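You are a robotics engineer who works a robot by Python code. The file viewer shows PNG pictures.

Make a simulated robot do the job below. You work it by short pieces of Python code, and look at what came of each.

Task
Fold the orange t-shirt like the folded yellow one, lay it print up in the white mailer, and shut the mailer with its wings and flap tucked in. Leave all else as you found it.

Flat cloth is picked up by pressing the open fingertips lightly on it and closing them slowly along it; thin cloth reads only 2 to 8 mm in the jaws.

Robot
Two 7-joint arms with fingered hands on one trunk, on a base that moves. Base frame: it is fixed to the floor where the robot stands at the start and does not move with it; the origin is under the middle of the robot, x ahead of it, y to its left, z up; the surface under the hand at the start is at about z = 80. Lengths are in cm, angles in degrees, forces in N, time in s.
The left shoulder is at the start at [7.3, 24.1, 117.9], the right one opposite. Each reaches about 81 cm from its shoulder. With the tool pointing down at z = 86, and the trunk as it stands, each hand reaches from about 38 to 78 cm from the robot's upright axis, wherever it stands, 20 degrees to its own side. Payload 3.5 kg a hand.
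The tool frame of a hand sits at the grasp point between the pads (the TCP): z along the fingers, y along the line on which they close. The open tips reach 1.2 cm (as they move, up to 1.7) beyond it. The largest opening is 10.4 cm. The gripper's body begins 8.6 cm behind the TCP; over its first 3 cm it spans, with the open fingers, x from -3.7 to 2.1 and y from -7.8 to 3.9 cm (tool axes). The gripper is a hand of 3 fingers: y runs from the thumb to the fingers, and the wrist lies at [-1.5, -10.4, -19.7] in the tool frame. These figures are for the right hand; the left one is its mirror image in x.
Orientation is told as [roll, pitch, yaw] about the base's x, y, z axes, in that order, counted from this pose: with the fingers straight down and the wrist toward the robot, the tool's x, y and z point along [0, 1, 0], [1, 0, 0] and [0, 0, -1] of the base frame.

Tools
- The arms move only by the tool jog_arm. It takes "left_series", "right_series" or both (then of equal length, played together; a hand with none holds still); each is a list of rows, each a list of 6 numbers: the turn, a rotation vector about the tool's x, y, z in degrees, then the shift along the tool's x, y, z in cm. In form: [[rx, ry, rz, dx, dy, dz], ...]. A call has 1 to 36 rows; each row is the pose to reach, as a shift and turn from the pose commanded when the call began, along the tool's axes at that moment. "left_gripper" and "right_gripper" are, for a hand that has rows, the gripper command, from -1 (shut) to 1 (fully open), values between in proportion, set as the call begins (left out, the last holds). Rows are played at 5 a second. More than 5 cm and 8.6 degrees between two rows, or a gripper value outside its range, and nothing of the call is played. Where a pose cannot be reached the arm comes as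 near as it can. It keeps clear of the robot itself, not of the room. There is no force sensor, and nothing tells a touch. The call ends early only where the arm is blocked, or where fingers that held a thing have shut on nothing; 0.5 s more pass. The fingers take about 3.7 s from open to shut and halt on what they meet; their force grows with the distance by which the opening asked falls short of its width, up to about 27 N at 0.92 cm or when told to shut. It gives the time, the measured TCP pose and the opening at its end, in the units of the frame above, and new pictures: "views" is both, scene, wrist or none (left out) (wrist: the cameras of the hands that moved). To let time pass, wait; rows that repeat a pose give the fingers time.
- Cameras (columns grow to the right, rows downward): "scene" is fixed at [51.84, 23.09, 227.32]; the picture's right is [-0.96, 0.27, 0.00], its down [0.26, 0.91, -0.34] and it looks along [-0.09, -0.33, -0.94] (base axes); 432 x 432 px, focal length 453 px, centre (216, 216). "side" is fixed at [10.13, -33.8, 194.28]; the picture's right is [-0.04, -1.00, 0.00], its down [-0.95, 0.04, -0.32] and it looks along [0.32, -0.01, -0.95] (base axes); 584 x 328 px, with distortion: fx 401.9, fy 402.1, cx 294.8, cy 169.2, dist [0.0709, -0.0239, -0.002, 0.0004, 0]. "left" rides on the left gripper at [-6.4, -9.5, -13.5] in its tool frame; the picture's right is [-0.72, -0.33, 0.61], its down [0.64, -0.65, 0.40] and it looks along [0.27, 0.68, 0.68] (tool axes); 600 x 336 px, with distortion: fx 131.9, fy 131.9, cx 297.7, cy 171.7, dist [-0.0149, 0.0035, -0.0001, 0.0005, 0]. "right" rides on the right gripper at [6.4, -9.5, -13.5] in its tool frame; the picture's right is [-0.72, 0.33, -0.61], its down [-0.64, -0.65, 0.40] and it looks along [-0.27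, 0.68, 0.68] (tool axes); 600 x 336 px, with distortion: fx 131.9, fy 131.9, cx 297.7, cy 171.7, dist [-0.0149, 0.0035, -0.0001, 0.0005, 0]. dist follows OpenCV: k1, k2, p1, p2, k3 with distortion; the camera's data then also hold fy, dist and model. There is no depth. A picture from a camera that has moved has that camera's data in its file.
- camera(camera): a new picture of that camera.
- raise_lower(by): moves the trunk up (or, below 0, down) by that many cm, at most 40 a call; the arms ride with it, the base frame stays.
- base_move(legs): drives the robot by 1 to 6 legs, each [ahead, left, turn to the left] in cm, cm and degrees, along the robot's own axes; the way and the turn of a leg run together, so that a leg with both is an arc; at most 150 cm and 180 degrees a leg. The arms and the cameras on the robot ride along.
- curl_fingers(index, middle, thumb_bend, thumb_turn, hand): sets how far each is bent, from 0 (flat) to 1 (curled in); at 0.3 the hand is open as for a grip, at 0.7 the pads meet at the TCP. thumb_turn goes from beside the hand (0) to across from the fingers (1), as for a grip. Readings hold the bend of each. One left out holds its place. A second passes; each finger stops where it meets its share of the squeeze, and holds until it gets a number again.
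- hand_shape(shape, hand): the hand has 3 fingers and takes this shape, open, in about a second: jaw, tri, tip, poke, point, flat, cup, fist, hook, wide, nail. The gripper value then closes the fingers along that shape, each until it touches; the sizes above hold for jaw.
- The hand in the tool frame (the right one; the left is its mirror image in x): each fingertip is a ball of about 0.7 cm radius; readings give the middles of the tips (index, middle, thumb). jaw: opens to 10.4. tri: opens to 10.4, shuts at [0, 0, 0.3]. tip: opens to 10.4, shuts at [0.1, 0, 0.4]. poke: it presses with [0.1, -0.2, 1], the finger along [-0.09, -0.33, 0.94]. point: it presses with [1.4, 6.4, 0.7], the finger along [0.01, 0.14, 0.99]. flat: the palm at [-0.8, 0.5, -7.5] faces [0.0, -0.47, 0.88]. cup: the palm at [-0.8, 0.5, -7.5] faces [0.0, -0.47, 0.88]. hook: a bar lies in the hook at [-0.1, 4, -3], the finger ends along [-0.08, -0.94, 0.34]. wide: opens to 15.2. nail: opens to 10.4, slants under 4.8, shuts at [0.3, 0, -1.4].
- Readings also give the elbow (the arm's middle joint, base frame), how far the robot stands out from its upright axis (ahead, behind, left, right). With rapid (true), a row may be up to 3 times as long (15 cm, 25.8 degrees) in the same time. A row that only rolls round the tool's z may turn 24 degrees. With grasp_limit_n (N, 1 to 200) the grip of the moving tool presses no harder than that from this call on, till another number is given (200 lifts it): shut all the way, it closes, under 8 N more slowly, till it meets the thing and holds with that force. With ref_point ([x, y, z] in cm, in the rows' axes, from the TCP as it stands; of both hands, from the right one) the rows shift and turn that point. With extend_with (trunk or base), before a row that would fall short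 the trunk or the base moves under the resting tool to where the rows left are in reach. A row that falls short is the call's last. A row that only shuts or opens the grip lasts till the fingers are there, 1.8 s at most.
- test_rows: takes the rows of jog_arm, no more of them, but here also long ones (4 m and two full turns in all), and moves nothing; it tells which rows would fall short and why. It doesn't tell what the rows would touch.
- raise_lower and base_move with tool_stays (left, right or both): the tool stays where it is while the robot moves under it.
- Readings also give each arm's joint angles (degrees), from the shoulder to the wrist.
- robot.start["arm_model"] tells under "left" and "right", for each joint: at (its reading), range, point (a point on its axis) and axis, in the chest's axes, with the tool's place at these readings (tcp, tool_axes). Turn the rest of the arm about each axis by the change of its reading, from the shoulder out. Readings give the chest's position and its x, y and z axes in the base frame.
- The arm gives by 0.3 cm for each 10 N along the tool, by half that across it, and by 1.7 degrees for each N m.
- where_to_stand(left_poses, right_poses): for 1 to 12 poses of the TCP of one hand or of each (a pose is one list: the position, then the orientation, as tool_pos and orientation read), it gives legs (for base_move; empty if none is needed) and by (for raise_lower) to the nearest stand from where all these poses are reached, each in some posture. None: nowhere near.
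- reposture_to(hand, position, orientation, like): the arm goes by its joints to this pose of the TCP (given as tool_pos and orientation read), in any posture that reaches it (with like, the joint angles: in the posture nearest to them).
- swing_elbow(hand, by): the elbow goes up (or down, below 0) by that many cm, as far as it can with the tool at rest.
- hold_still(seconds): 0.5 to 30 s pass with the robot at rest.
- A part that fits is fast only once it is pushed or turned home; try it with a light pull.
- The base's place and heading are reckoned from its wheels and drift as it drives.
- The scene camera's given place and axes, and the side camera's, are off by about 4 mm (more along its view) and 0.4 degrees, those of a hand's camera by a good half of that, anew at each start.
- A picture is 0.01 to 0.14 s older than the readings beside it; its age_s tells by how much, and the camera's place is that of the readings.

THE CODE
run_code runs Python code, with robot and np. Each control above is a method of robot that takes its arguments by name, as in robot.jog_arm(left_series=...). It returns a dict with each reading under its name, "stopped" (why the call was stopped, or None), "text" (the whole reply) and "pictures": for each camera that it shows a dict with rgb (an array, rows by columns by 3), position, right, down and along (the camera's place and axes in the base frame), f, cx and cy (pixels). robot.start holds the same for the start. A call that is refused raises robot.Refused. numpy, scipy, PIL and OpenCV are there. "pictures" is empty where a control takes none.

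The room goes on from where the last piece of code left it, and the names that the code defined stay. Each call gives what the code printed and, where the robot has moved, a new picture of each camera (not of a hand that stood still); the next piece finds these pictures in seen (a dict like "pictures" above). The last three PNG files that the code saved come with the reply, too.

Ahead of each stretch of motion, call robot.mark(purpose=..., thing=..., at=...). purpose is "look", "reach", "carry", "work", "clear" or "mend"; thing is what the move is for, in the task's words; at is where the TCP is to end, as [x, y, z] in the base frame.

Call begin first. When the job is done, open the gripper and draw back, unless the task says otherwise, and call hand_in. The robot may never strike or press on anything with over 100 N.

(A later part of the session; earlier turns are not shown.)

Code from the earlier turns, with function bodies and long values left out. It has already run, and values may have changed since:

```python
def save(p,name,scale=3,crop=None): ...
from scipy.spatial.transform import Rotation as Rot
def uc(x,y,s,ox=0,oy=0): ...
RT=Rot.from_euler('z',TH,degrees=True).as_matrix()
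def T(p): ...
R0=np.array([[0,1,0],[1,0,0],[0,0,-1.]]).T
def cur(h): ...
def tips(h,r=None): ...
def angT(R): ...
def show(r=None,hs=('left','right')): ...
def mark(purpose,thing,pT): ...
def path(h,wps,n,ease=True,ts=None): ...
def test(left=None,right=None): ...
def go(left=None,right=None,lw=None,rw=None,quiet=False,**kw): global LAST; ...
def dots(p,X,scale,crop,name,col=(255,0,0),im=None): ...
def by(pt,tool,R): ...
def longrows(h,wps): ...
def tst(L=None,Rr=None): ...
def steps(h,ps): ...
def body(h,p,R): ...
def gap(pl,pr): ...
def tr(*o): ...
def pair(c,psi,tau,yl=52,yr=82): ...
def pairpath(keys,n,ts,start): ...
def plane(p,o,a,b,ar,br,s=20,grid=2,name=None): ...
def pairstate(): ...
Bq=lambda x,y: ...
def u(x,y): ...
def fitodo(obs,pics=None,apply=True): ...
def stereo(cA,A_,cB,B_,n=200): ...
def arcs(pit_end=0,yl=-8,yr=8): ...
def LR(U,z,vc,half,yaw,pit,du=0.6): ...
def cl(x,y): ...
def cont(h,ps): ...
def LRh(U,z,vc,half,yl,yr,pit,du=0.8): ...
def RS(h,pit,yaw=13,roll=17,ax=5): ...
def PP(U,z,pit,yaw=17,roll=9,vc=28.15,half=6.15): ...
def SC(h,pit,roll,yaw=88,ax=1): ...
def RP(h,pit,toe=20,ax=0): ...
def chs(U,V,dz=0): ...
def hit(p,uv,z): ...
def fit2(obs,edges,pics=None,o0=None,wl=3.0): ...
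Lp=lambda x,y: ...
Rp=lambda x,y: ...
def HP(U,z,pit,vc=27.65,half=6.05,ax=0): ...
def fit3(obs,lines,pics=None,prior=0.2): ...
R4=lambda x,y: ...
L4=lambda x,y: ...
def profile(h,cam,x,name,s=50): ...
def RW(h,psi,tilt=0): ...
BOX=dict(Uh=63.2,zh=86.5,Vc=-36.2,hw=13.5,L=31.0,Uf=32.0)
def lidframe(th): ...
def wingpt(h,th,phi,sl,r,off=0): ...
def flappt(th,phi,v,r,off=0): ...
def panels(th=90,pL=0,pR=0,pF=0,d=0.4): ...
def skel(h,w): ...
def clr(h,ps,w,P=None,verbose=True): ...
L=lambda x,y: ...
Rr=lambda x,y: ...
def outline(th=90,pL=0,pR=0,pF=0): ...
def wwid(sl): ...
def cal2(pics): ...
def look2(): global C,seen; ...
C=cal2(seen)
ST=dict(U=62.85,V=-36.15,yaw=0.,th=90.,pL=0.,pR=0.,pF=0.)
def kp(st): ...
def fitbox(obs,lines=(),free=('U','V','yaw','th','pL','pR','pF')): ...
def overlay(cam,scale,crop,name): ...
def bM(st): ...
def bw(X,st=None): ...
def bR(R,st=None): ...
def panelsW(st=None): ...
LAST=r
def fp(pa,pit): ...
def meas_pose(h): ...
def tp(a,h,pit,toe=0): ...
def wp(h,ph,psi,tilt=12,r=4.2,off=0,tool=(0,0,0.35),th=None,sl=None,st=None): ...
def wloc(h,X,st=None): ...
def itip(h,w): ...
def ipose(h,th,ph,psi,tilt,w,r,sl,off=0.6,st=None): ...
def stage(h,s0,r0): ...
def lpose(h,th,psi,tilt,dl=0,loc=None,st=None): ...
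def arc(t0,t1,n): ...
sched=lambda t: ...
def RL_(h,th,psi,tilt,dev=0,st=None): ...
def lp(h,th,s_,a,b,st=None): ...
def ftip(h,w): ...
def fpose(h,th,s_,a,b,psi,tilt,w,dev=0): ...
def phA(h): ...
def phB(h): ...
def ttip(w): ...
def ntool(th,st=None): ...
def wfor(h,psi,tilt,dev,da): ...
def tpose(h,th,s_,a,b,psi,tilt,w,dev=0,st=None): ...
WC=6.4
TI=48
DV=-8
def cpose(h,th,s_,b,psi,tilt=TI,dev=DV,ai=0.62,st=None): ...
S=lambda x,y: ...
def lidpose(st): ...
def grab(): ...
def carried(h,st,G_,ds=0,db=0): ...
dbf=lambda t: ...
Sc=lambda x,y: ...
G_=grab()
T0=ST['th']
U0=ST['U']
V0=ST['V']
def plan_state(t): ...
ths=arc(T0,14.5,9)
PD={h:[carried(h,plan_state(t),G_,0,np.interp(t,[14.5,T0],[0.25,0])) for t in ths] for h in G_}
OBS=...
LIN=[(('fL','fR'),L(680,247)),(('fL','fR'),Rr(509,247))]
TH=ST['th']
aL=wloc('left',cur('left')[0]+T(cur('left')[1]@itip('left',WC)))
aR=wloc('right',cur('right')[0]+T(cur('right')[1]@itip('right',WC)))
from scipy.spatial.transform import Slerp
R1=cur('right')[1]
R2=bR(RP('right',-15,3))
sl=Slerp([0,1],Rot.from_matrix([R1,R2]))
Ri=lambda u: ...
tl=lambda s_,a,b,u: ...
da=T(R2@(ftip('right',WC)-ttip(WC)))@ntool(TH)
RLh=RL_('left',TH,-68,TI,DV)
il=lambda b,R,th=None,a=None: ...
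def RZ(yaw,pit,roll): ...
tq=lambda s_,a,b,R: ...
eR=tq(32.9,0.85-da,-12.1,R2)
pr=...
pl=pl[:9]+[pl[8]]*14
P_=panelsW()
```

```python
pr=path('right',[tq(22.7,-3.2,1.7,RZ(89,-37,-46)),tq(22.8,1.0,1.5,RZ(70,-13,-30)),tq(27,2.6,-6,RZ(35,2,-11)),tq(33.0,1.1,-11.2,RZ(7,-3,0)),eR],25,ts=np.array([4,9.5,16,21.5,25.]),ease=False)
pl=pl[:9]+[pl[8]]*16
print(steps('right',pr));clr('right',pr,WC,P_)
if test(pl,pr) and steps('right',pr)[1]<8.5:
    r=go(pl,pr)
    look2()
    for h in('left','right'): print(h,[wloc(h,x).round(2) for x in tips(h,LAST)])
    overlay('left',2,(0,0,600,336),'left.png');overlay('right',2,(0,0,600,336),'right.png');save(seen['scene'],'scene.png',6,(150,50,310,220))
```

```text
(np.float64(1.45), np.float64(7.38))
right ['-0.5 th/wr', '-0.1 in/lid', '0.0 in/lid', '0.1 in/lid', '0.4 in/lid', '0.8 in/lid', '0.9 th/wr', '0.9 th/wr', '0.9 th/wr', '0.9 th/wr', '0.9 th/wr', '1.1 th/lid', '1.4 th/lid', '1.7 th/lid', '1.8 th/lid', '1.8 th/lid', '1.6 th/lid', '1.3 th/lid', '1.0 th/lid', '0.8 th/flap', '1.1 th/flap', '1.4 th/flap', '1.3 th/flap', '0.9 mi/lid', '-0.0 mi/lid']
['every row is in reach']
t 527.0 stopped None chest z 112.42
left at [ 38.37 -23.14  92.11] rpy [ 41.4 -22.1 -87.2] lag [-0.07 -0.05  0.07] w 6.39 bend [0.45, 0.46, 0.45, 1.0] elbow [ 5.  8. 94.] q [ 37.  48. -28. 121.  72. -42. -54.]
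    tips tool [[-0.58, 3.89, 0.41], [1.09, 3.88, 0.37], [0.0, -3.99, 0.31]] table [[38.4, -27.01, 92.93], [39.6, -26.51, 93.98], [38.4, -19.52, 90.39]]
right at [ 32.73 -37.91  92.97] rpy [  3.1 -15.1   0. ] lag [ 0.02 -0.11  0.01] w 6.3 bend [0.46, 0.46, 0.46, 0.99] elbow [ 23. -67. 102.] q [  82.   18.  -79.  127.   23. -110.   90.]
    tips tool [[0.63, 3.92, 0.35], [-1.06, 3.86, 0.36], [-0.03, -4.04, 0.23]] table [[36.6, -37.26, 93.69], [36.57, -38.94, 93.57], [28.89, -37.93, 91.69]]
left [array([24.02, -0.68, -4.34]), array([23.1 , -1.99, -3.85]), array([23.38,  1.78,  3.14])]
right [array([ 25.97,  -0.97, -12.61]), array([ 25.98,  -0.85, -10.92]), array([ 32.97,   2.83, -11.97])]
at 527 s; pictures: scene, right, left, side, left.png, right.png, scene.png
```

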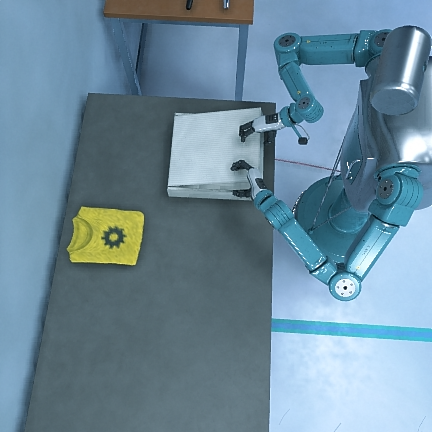

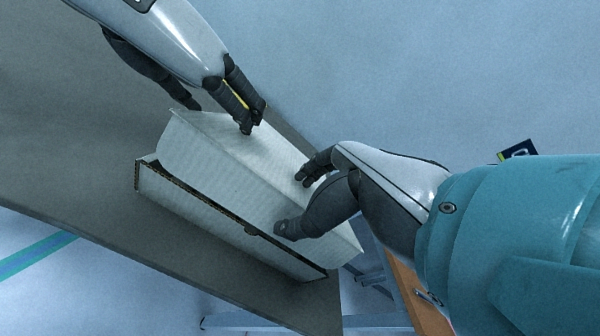

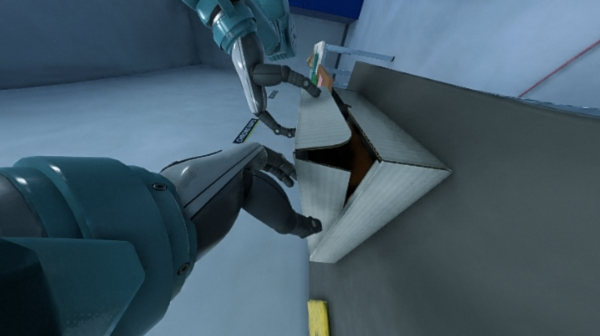

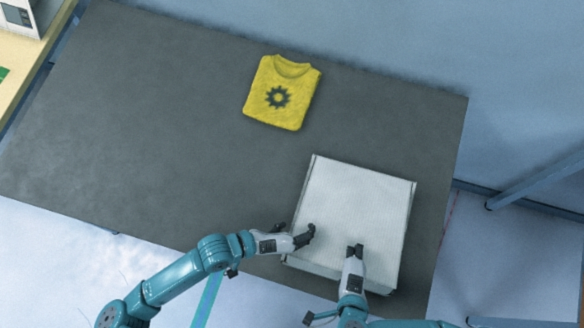

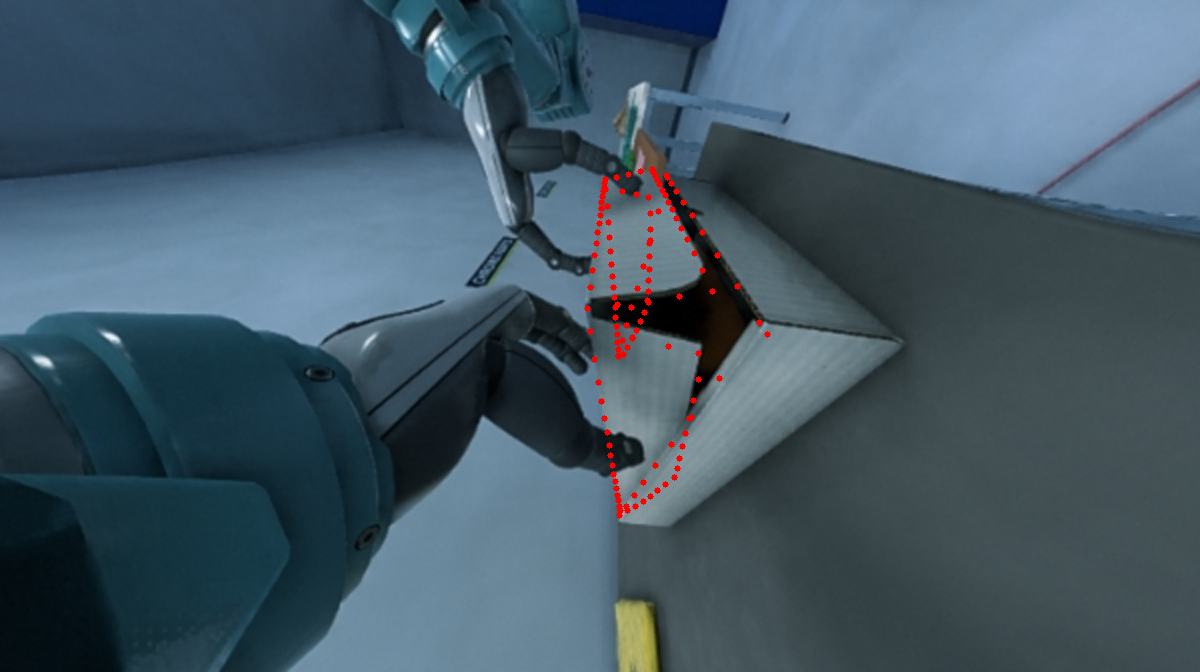

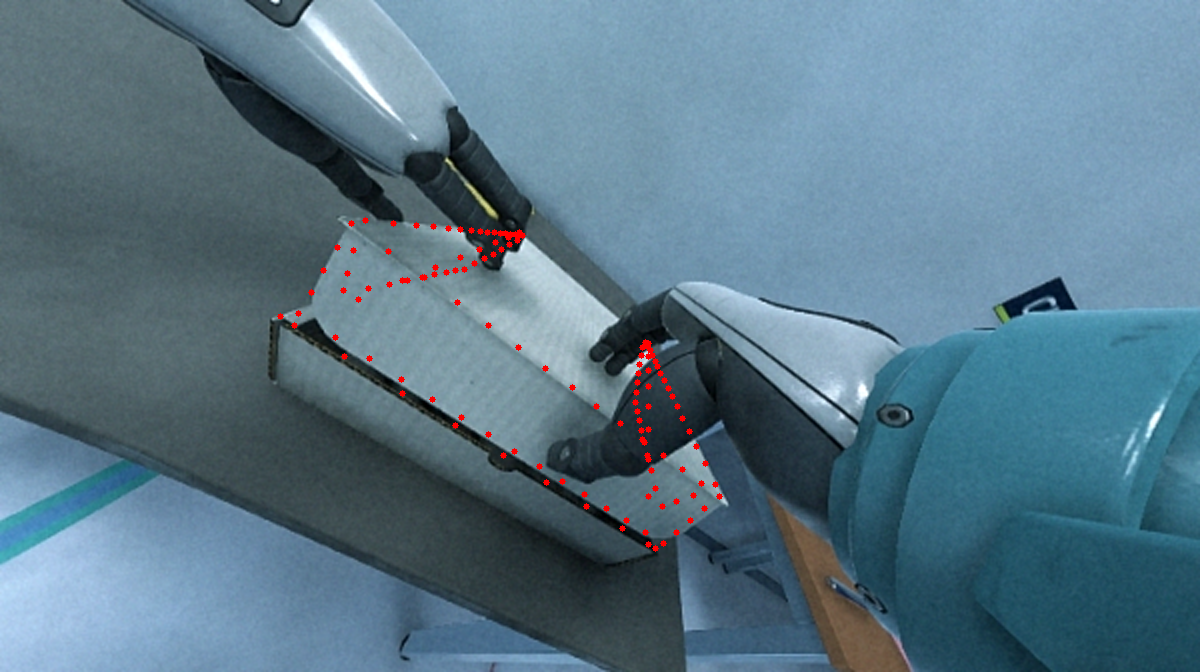

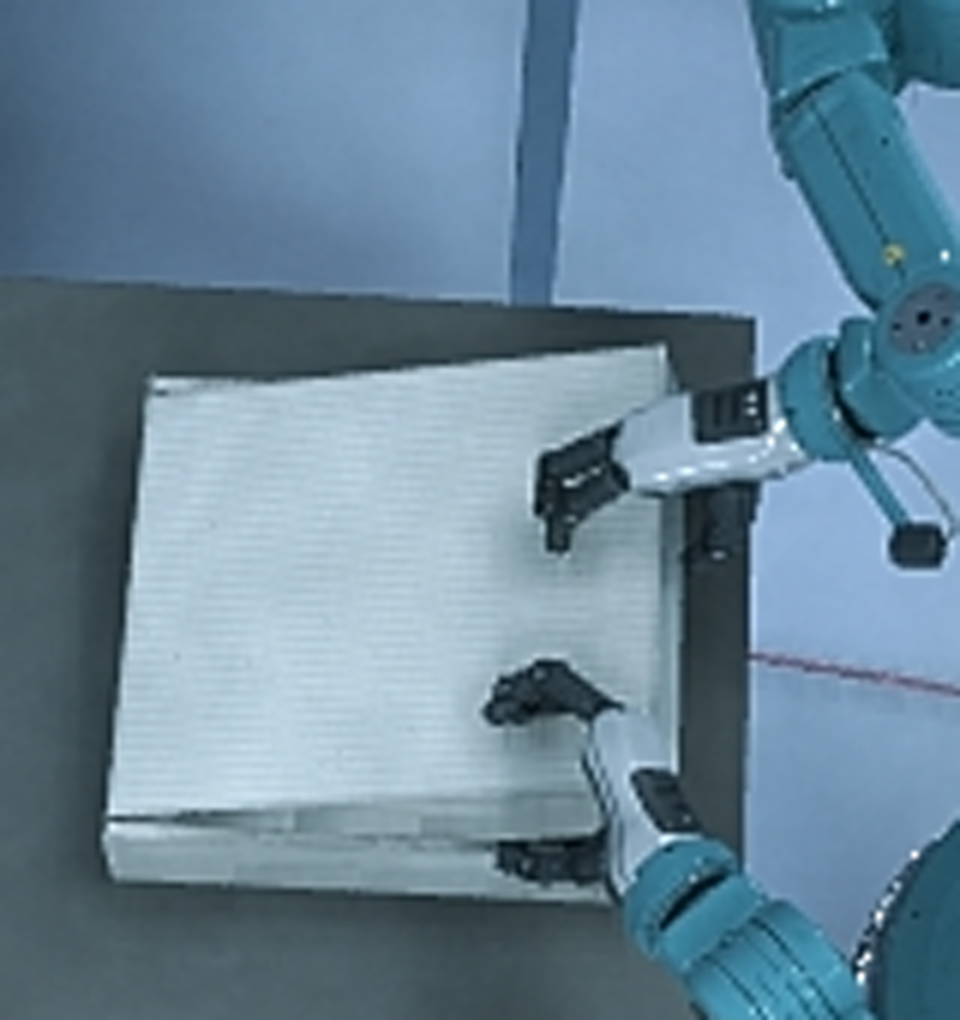

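```python
def rpose(th,pit,w,s_=26.0,a=0.62,b=-13.3,toe=2): return by(lp('right',th,s_,a,b),ftip('right',w),bR(RP('right',pit,toe)))
def rthumb(P,w,th): return wloc('right',P[0]+T(P[1]@ttip(w)),dict(ST,th=th)).round(2)
lhold=lambda th:il(-4.3,RL_('left',TH,-68,TI,DV),th)
e1=rpose(13.8,-24,5.2);e2=rpose(11.6,-27.5,5.2);e3=rpose(8.3,-30,5.2)
print(rthumb(e1,5.2,13.8),rthumb(e2,5.2,11.6),rthumb(e3,5.2,8.3))
pr=path('right',[e1,e2],7,ts=np.array([4,7.]),ease=False);pl=path('left',[lhold(13.8),lhold(11.6)],7,ts=np.array([4,7.]),ease=False)
if test(pl,pr):
    mark('work','front flap of the mailer',rpose(0,-5,5.2)[0])
    r=go(pl,pr,rw=5.2)
    look2();ST.update(th=11.6,pF=103)
    for h in('left','right'): print(h,[wloc(h,x).round(2) for x in tips(h,LAST)])
    save(seen['left'],'left.png',5,(240,40,470,280));save(seen['right'],'right.png',4,(110,80,390,300));save(seen['scene'],'scene.png',6,(150,50,310,220))
```

```text
[ 31.36   3.45 -13.55] [ 31.27   3.57 -13.55] [ 31.33   3.5  -13.55]
['every row is in reach']
t 528.9 stopped None chest z 112.42
left at [ 38.1  -23.17  91.16] rpy [ 41.4 -22.1 -87.2] lag [-0.09 -0.08  0.1 ] w 6.42 bend [0.45, 0.46, 0.45, 1.0] elbow [ 4.  8. 94.] q [ 36.  48. -29. 121.  71. -41. -54.]
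    tips tool [[-0.58, 3.89, 0.41], [1.09, 3.88, 0.37], [0.0, -3.99, 0.31]] table [[38.13, -27.03, 91.98], [39.33, -26.54, 93.03], [38.13, -19.55, 89.44]]
right at [ 33.11 -36.41  91.16] rpy [  2.  -27.6   0.4] lag [-0.   -0.06  0.03] w 4.41 bend [0.53, 0.51, 0.54, 1.0] elbow [ 23. -65. 101.] q [  81.   14.  -91.  127.    4. -111.   94.]
    tips tool [[0.6, 2.89, 0.41], [-1.17, 3.05, 0.43], [-0.07, -3.01, 0.31]] table [[35.85, -35.77, 92.15], [36.04, -37.54, 92.16], [30.59, -36.48, 89.49]]
left [array([24.04, -0.71, -4.37]), array([23.07, -1.98, -3.88]), array([23.5 ,  1.77,  3.11])]
right [array([ 26.34,  -0.42, -14.1 ]), array([ 26.15,  -0.46, -12.33]), array([ 30.95,   3.25, -13.4 ])]
at 529 s; pictures: scene, right, left, side, left.png, right.png, scene.png
```

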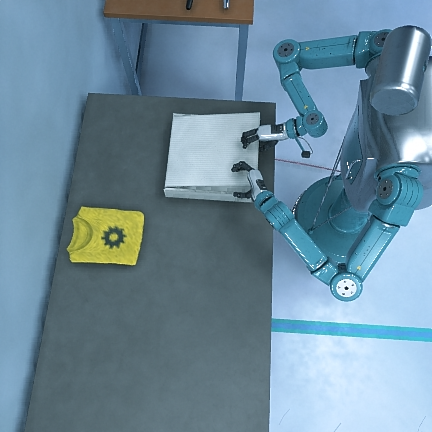

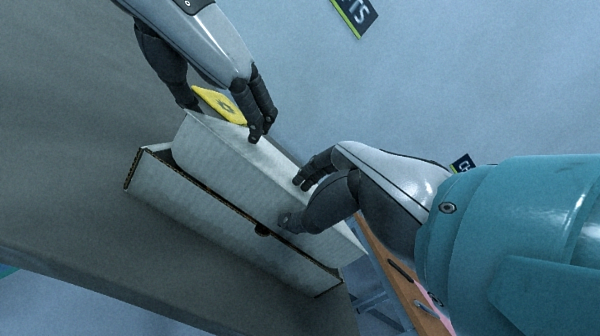

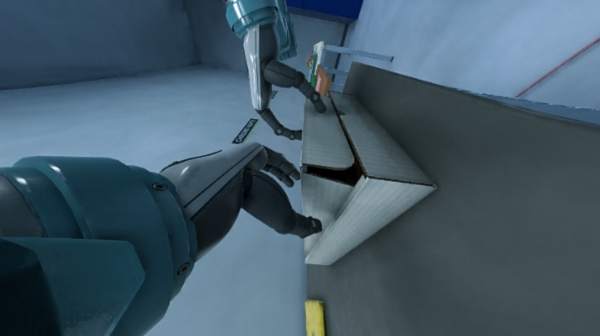

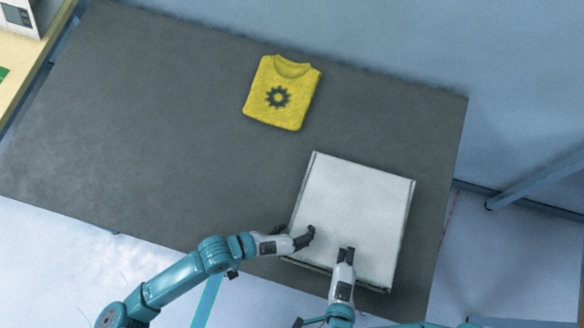

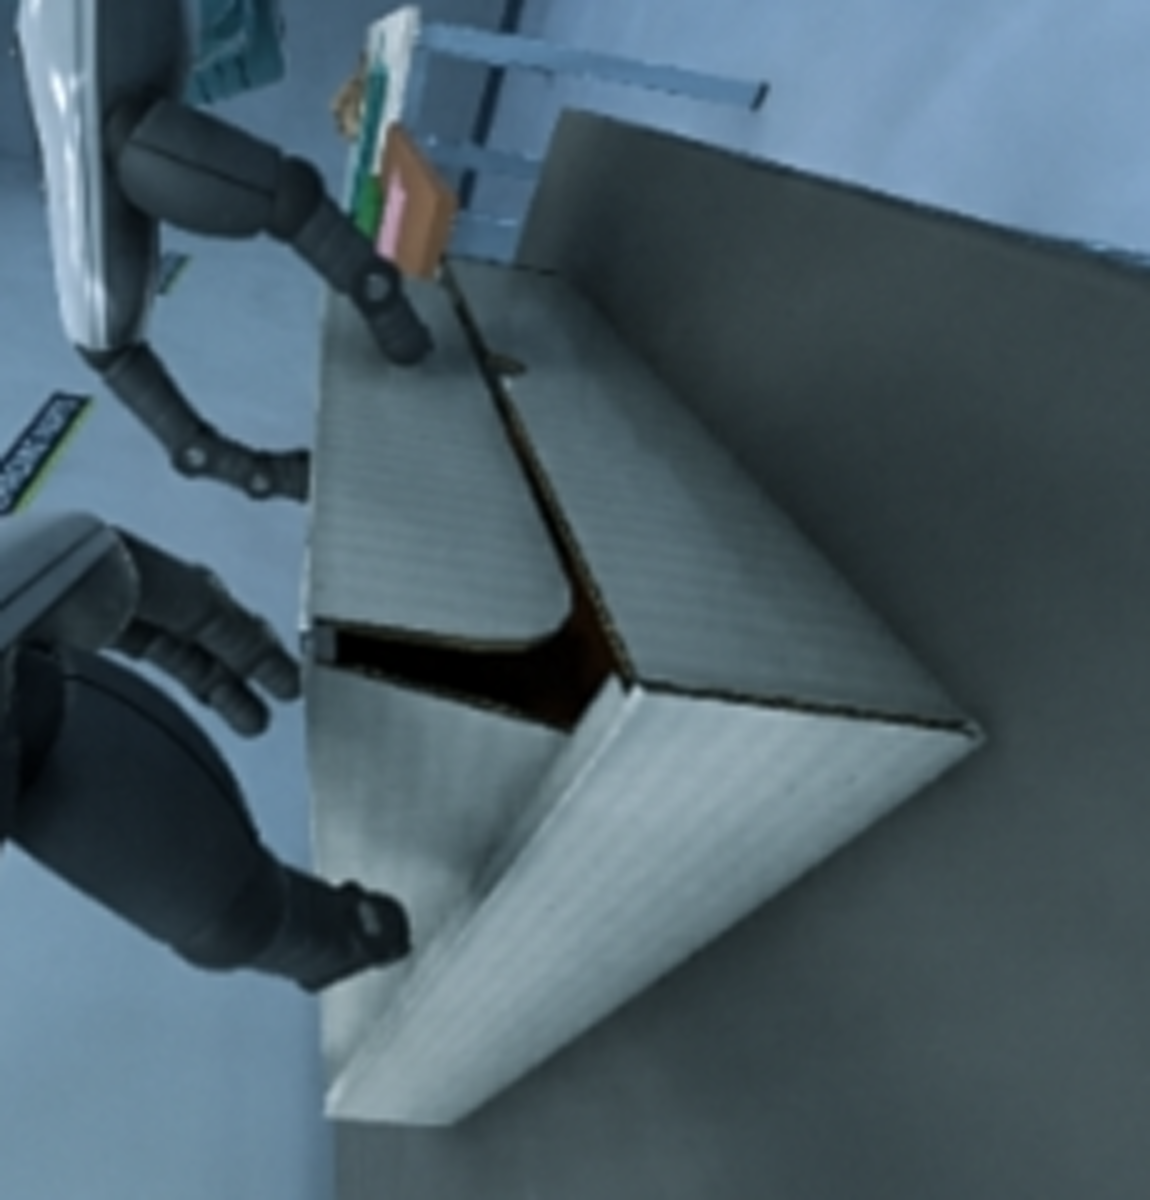

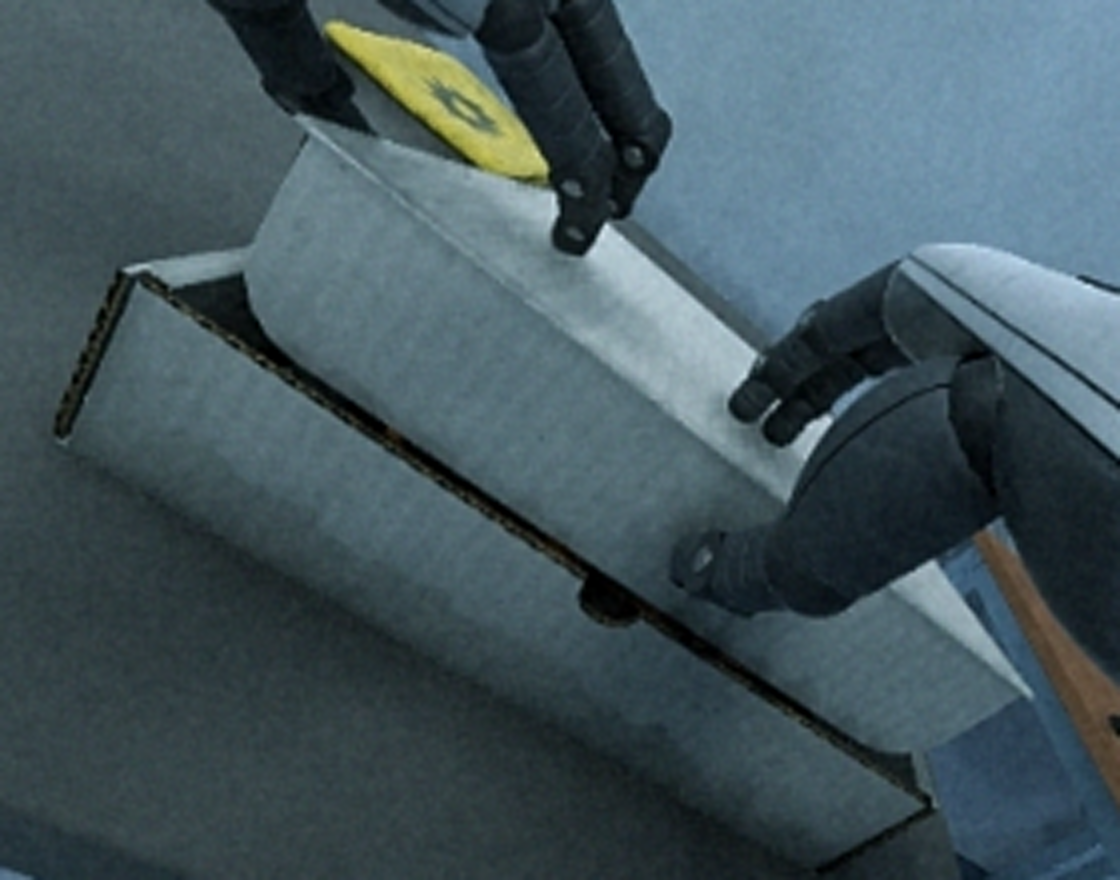

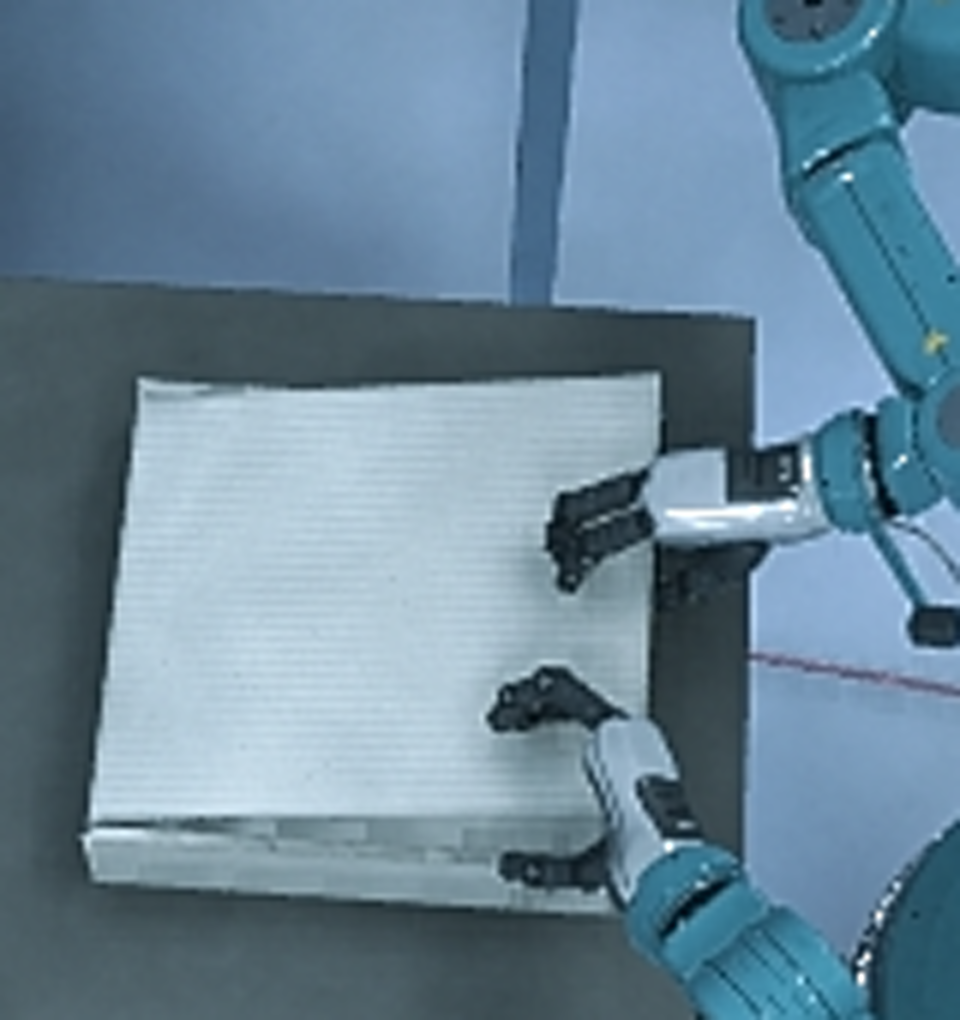

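```python
L5=lambda x,y:('left',uc(x,y,5,240,40));R4=lambda x,y:('right',uc(x,y,4,110,80))
print('bfl',tr(L5(636,683),R4(122,272)),'bfr',tr(L5(443,258),R4(932,808)),'nL',tr(L5(303,622),R4(297,116)))
print('flap side bottom',tr(L5(500,648),R4(247,262)))
ST.update(U=62.4,yaw=-1,th=11.3,pF=97)
OBS=[('bfl',L5(636,683)),('bfr',L5(443,258)),('bfl',R4(122,272)),('bfr',R4(932,808)),('nL',L5(305,622)),('nL',R4(297,116)),('nR',R4(1033,697)),('hL',L5(327,1108)),('hR',Sc(138,381)),('hL',Sc(86,827))]
LIN=[(('fL','fR'),L5(530,480)),(('fL','fR'),L5(490,388)),(('fL','fR'),R4(330,392)),(('fL','fR'),R4(500,505)),(('fL','fR'),R4(700,638)),(('fL','fR'),R4(850,740))]
fitbox(OBS,LIN,free=('U','V','yaw','th','pF'))
K_=kp(ST);print({k:K_[k].round(2) for k in('bfl','bfr','fL','fR','nL','nR')})
for h in('left','right'): print(h,[wloc(h,x).round(2) for x in tips(h,LAST)])
X=np.array([bw(flappt(ST['th'],ST['pF'],13.3,r_,0.15)) for r_ in np.arange(0,4.1,1)]+[bw(flappt(ST['th'],ST['pF'],v,5.6,0.15)) for v in np.linspace(-11.5,11.5,9)]+[bw([BOX['Uf'],BOX['Vc']+v,86.45]) for v in np.linspace(-14,14,9)])
dots(C['left'],X,8,(290,80,400,200),'left.png');dots(C['right'],X,4,(110,80,390,300),'right.png')
```

```text
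bfl (array([ 30.6 , -20.84,  86.71]), [0.07, 0.07]) bfr (array([ 30.7 , -50.79,  86.42]), [0.17, 0.17]) nL (array([ 31.4 , -22.09,  92.34]), [0.04, 0.04])
flap side bottom (array([ 31.57, -22.47,  88.33]), [0.14, 0.14])
{'U': 62.19, 'V': -35.9, 'yaw': -0.33, 'th': 10.72, 'pL': 86.0, 'pR': 86.0, 'pF': 94.87, 'dz': 0.0, 'pitch': 0.0, 'roll': 0.0} res [ 3.5  0.1  0.7 -1.7 -0.5  0.9  0.5  0.3 -0.3  2.5  1.4  1.2 -1.5 -2.1 -0.7 -0.2  1.2  0.3  1.2  0.1 -0.7 -0.8  0.3  0.   0.   0.7]
{'bfl': array([ 30.57, -20.81,  86.5 ]), 'bfr': array([ 30.4 , -50.61,  86.5 ]), 'fL': array([ 31.08, -24.22,  86.68]), 'fR': array([ 30.94, -47.22,  86.68]), 'nL': array([ 31.66, -22.07,  92.25]), 'nR': array([ 31.5 , -49.37,  92.25])}
left [array([24.72, -0.95, -4.88]), array([23.73, -2.2 , -4.37]), array([24.29,  1.55,  2.61])]
right [array([ 26.94,  -0.7 , -13.57]), array([ 26.74,  -0.74, -11.81]), array([ 31.61,   2.89, -12.83])]
at 529 s; pictures: left.png, right.png
```

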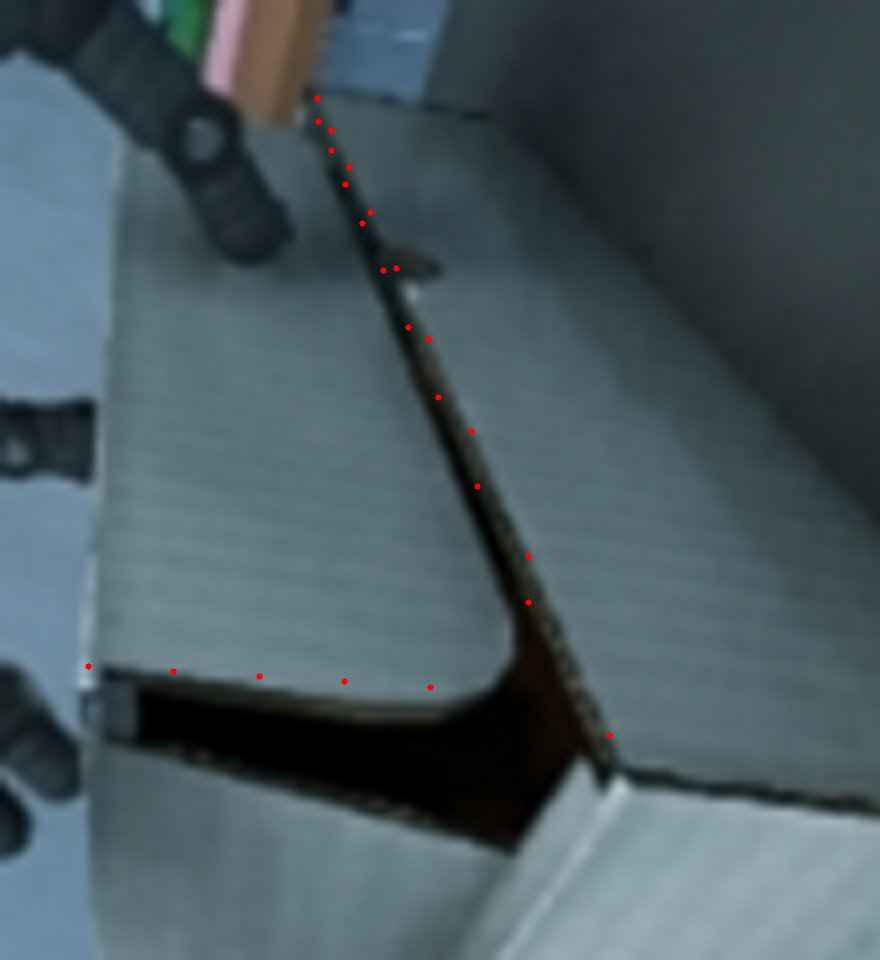

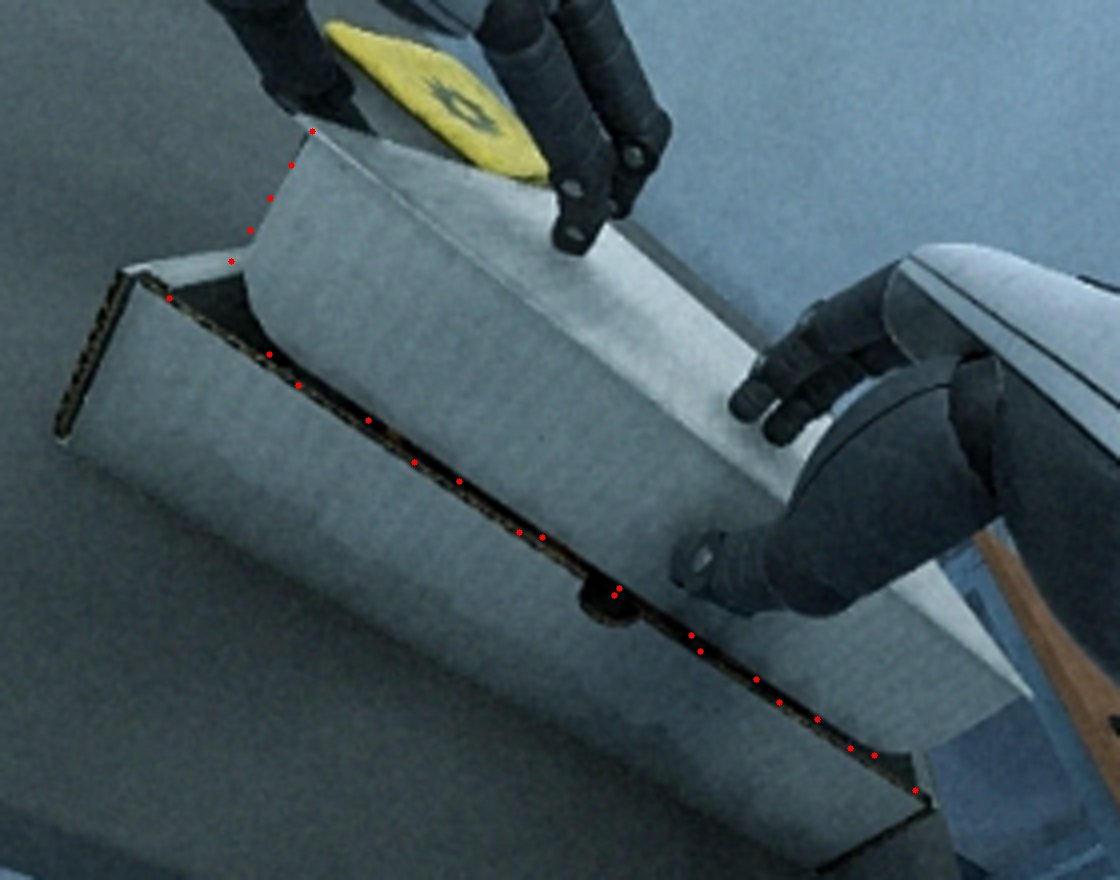

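```python
look2()
show()
save(seen['left'],'l.png',2);save(seen['right'],'r.png',2);save(seen['side'],'s.png',2)
print(BOX)
```

```text
t 528.9 stopped None chest z 112.42
left at [ 38.1  -23.17  91.16] rpy [ 41.4 -22.1 -87.2] lag [-0.09 -0.08  0.1 ] w 6.42 bend [0.45, 0.46, 0.45, 1.0] elbow [ 4.  8. 94.] q [ 36.  48. -29. 121.  71. -41. -54.]
    tips tool [[-0.58, 3.89, 0.41], [1.09, 3.88, 0.37], [0.0, -3.99, 0.31]] table [[38.13, -27.03, 91.98], [39.33, -26.54, 93.03], [38.13, -19.55, 89.44]]
right at [ 33.11 -36.41  91.16] rpy [  2.  -27.6   0.4] lag [-0.   -0.06  0.03] w 4.41 bend [0.53, 0.51, 0.54, 1.0] elbow [ 23. -65. 101.] q [  81.   14.  -91.  127.    4. -111.   94.]
    tips tool [[0.6, 2.89, 0.41], [-1.17, 3.05, 0.43], [-0.07, -3.01, 0.31]] table [[35.85, -35.77, 92.15], [36.04, -37.54, 92.16], [30.59, -36.48, 89.49]]
{'Uh': 62.85, 'zh': 86.45, 'Vc': -36.15, 'hw': 13.6, 'L': 31.15, 'Uf': 31.45}
at 529 s; pictures: l.png, r.png, s.png
```

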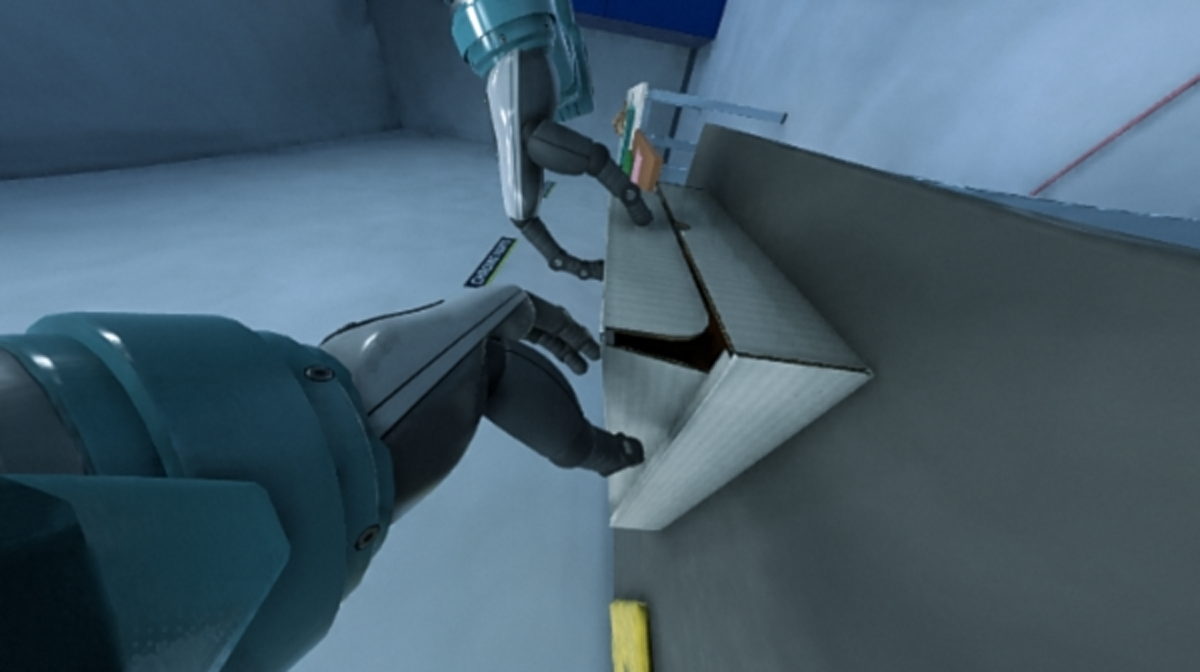

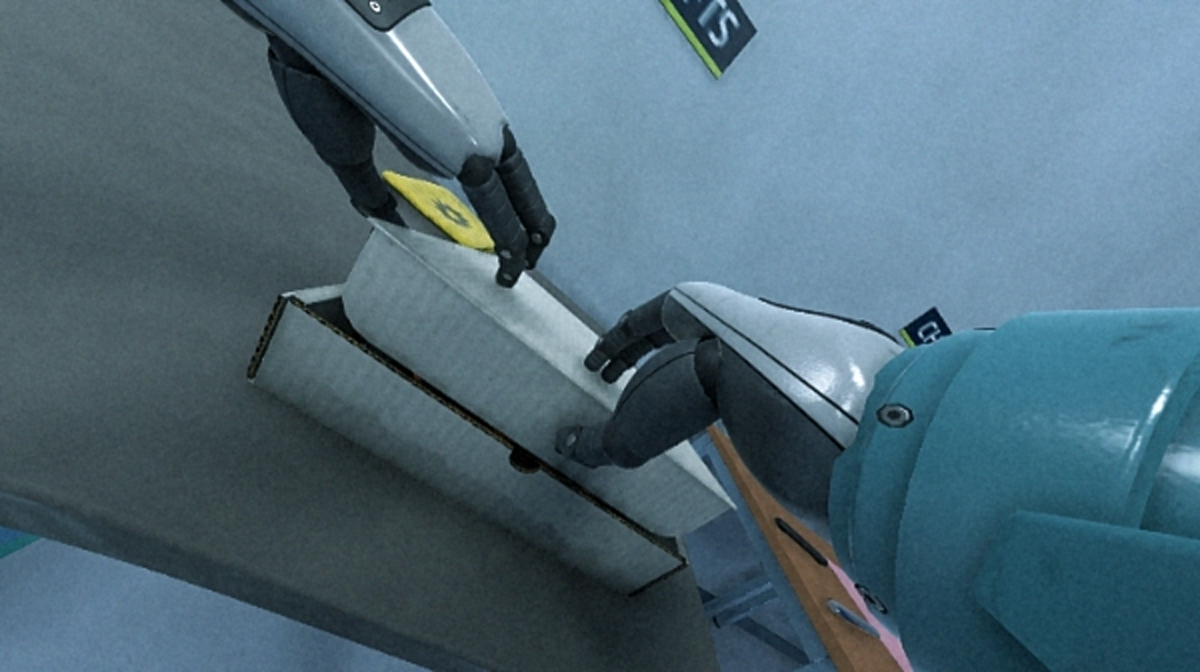

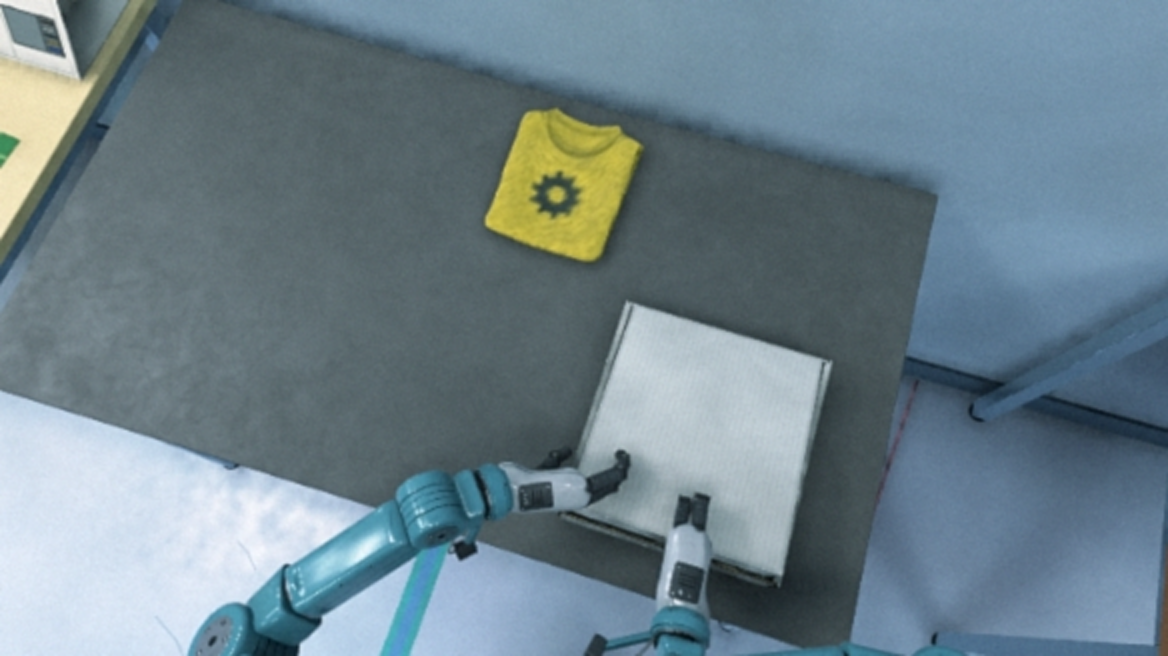

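```python
save(seen['left'],'l.png',6,(290,80,450,220));save(seen['right'],'r.png',4,(110,90,380,310))
G_=grab()
for t in (10.7,8.3,6,3,0):
    st=dict(ST,th=t)
    for h in('left','right'):
        p,R=carried(h,st,G_);tp=p+T(np.array(LAST[h+'_fingertips'])@R.T)
        print(t,h,p.round(2),angT(R).round(1),tp.round(2).tolist())
```

```text
10.7 left [ 38.19 -23.09  91.05] [ 41.5 -21.9 -87.4] [[38.2, -26.96, 91.85], [39.4, -26.47, 92.9], [38.23, -19.46, 89.34]]
10.7 right [ 33.11 -36.34  91.12] [  2.  -27.5   0.2] [[35.85, -35.72, 92.11], [36.03, -37.49, 92.11], [30.58, -36.41, 89.45]]
8.3 left [ 38.02 -23.09  90.03] [ 44.1 -22.  -88.4] [[38.0, -26.96, 90.84], [39.15, -26.47, 91.94], [38.13, -19.46, 88.33]]
8.3 right [ 32.94 -36.34  89.89] [  2.  -29.9   0.2] [[35.63, -35.72, 91.0], [35.82, -37.49, 91.01], [30.49, -36.41, 88.12]]
6 left [ 37.89 -23.08  89.06] [ 46.6 -22.  -89.3] [[37.84, -26.96, 89.87], [38.95, -26.47, 91.01], [38.07, -19.46, 87.36]]
6 right [ 32.82 -36.34  88.72] [  1.9 -32.2   0.2] [[35.47, -35.72, 89.93], [35.66, -37.49, 89.95], [30.44, -36.41, 86.85]]
3 left [ 37.79 -23.08  87.78] [ 49.8 -22.1 -90.5] [[37.69, -26.95, 88.58], [38.74, -26.47, 89.79], [38.06, -19.46, 86.09]]
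3 right [ 32.74 -36.34  87.18] [  1.9 -35.2   0.2] [[35.33, -35.72, 88.53], [35.51, -37.49, 88.55], [30.47, -36.41, 85.19]]
0 left [ 37.75 -23.08  86.5 ] [ 53.1 -22.  -91.7] [[37.62, -26.95, 87.3], [38.6, -26.46, 88.55], [38.11, -19.46, 84.83]]
0 right [ 32.75 -36.34  85.64] [  1.9 -38.2   0.3] [[35.26, -35.72, 87.12], [35.44, -37.49, 87.16], [30.58, -36.41, 83.53]]
at 529 s; pictures: l.png, r.png
```

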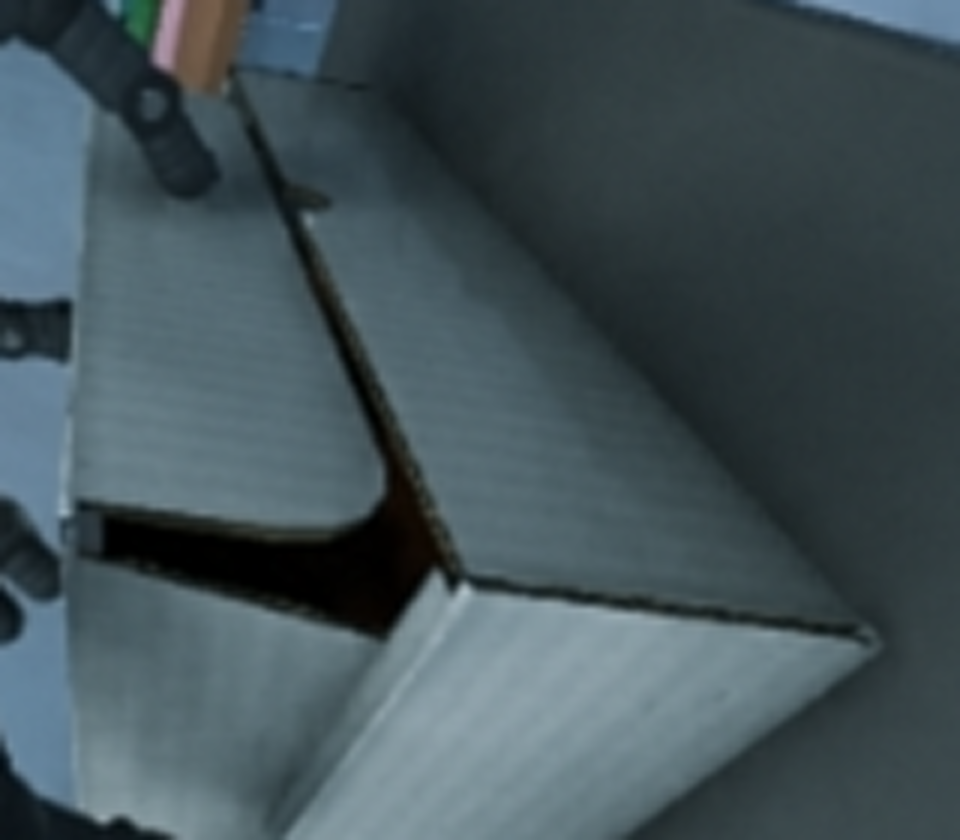

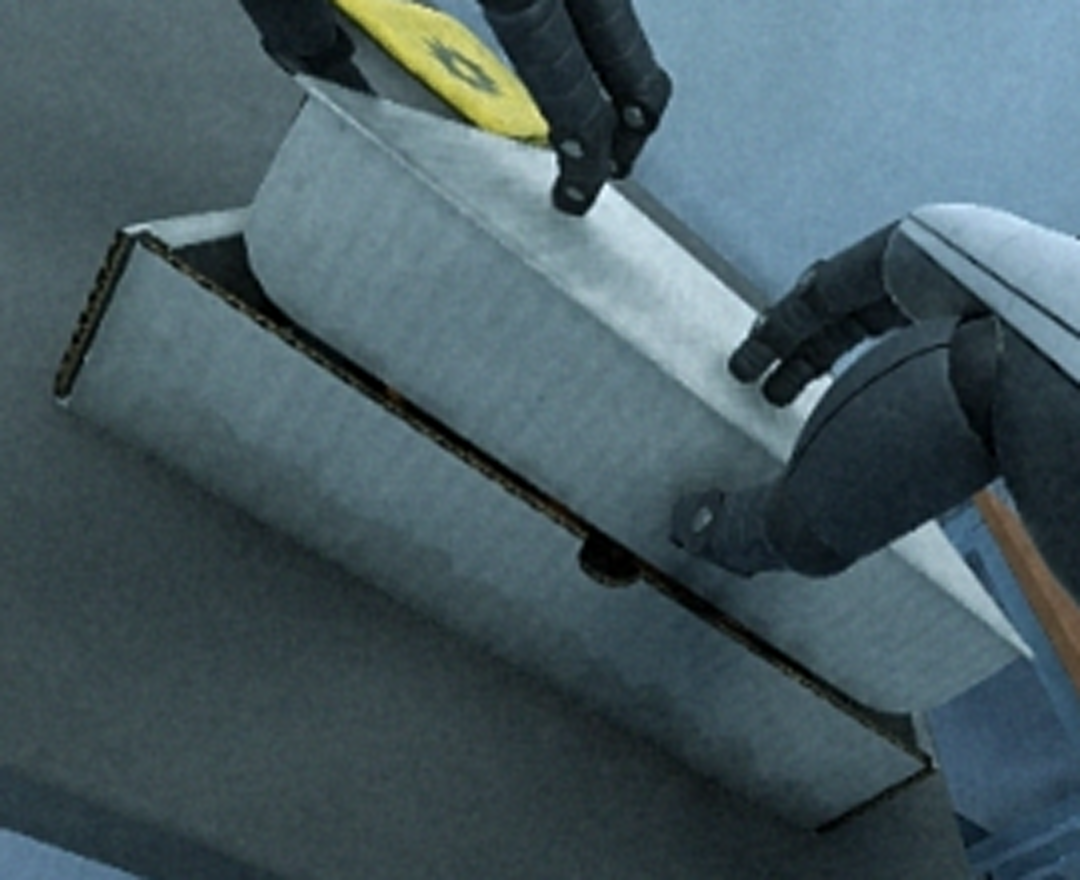

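```python
pl0,Rl0=cur('left');pr0,Rr0=cur('right')
tl=pl0+np.array([0,0,-1.15]);tr_=pr0+np.array([0.12,0,-1.25])
pl=path('left',[(tl,Rl0)],4);pr=path('right',[(tr_,Rr0)],4)
if test(pl,pr):
    mark('work','front flap of the white mailer',tr_)
    go(pl,pr)
    look2()
    save(seen['left'],'l.png',6,(290,80,450,220));save(seen['right'],'r.png',4,(110,90,380,310))
```

```text
['every row is in reach']
t 530.2 stopped None chest z 112.45
left at [ 38.14 -23.15  89.96] rpy [ 41.4 -22.1 -87.2] lag [-0.05 -0.07  0.05] w 6.42 bend [0.45, 0.46, 0.45, 1.0] elbow [ 4.  8. 93.] q [ 35.  48. -29. 120.  72. -39. -56.]
    tips tool [[-0.58, 3.89, 0.41], [1.09, 3.88, 0.37], [0.0, -3.99, 0.31]] table [[38.17, -27.02, 90.78], [39.37, -26.52, 91.83], [38.17, -19.54, 88.24]]
right at [ 33.21 -36.38  89.93] rpy [  2.  -27.6   0.3] lag [-0.02 -0.04  0.05] w 4.59 bend [0.53, 0.52, 0.54, 1.0] elbow [ 23. -66. 101.] q [  80.   14.  -93.  126.    3. -110.   96.]
    tips tool [[0.59, 3.08, 0.43], [-1.17, 3.05, 0.43], [0.06, -3.25, 0.35]] table [[36.12, -35.76, 90.99], [36.13, -37.52, 90.93], [30.49, -36.33, 88.12]]
at 530 s; pictures: scene, right, left, side, l.png, r.png
```

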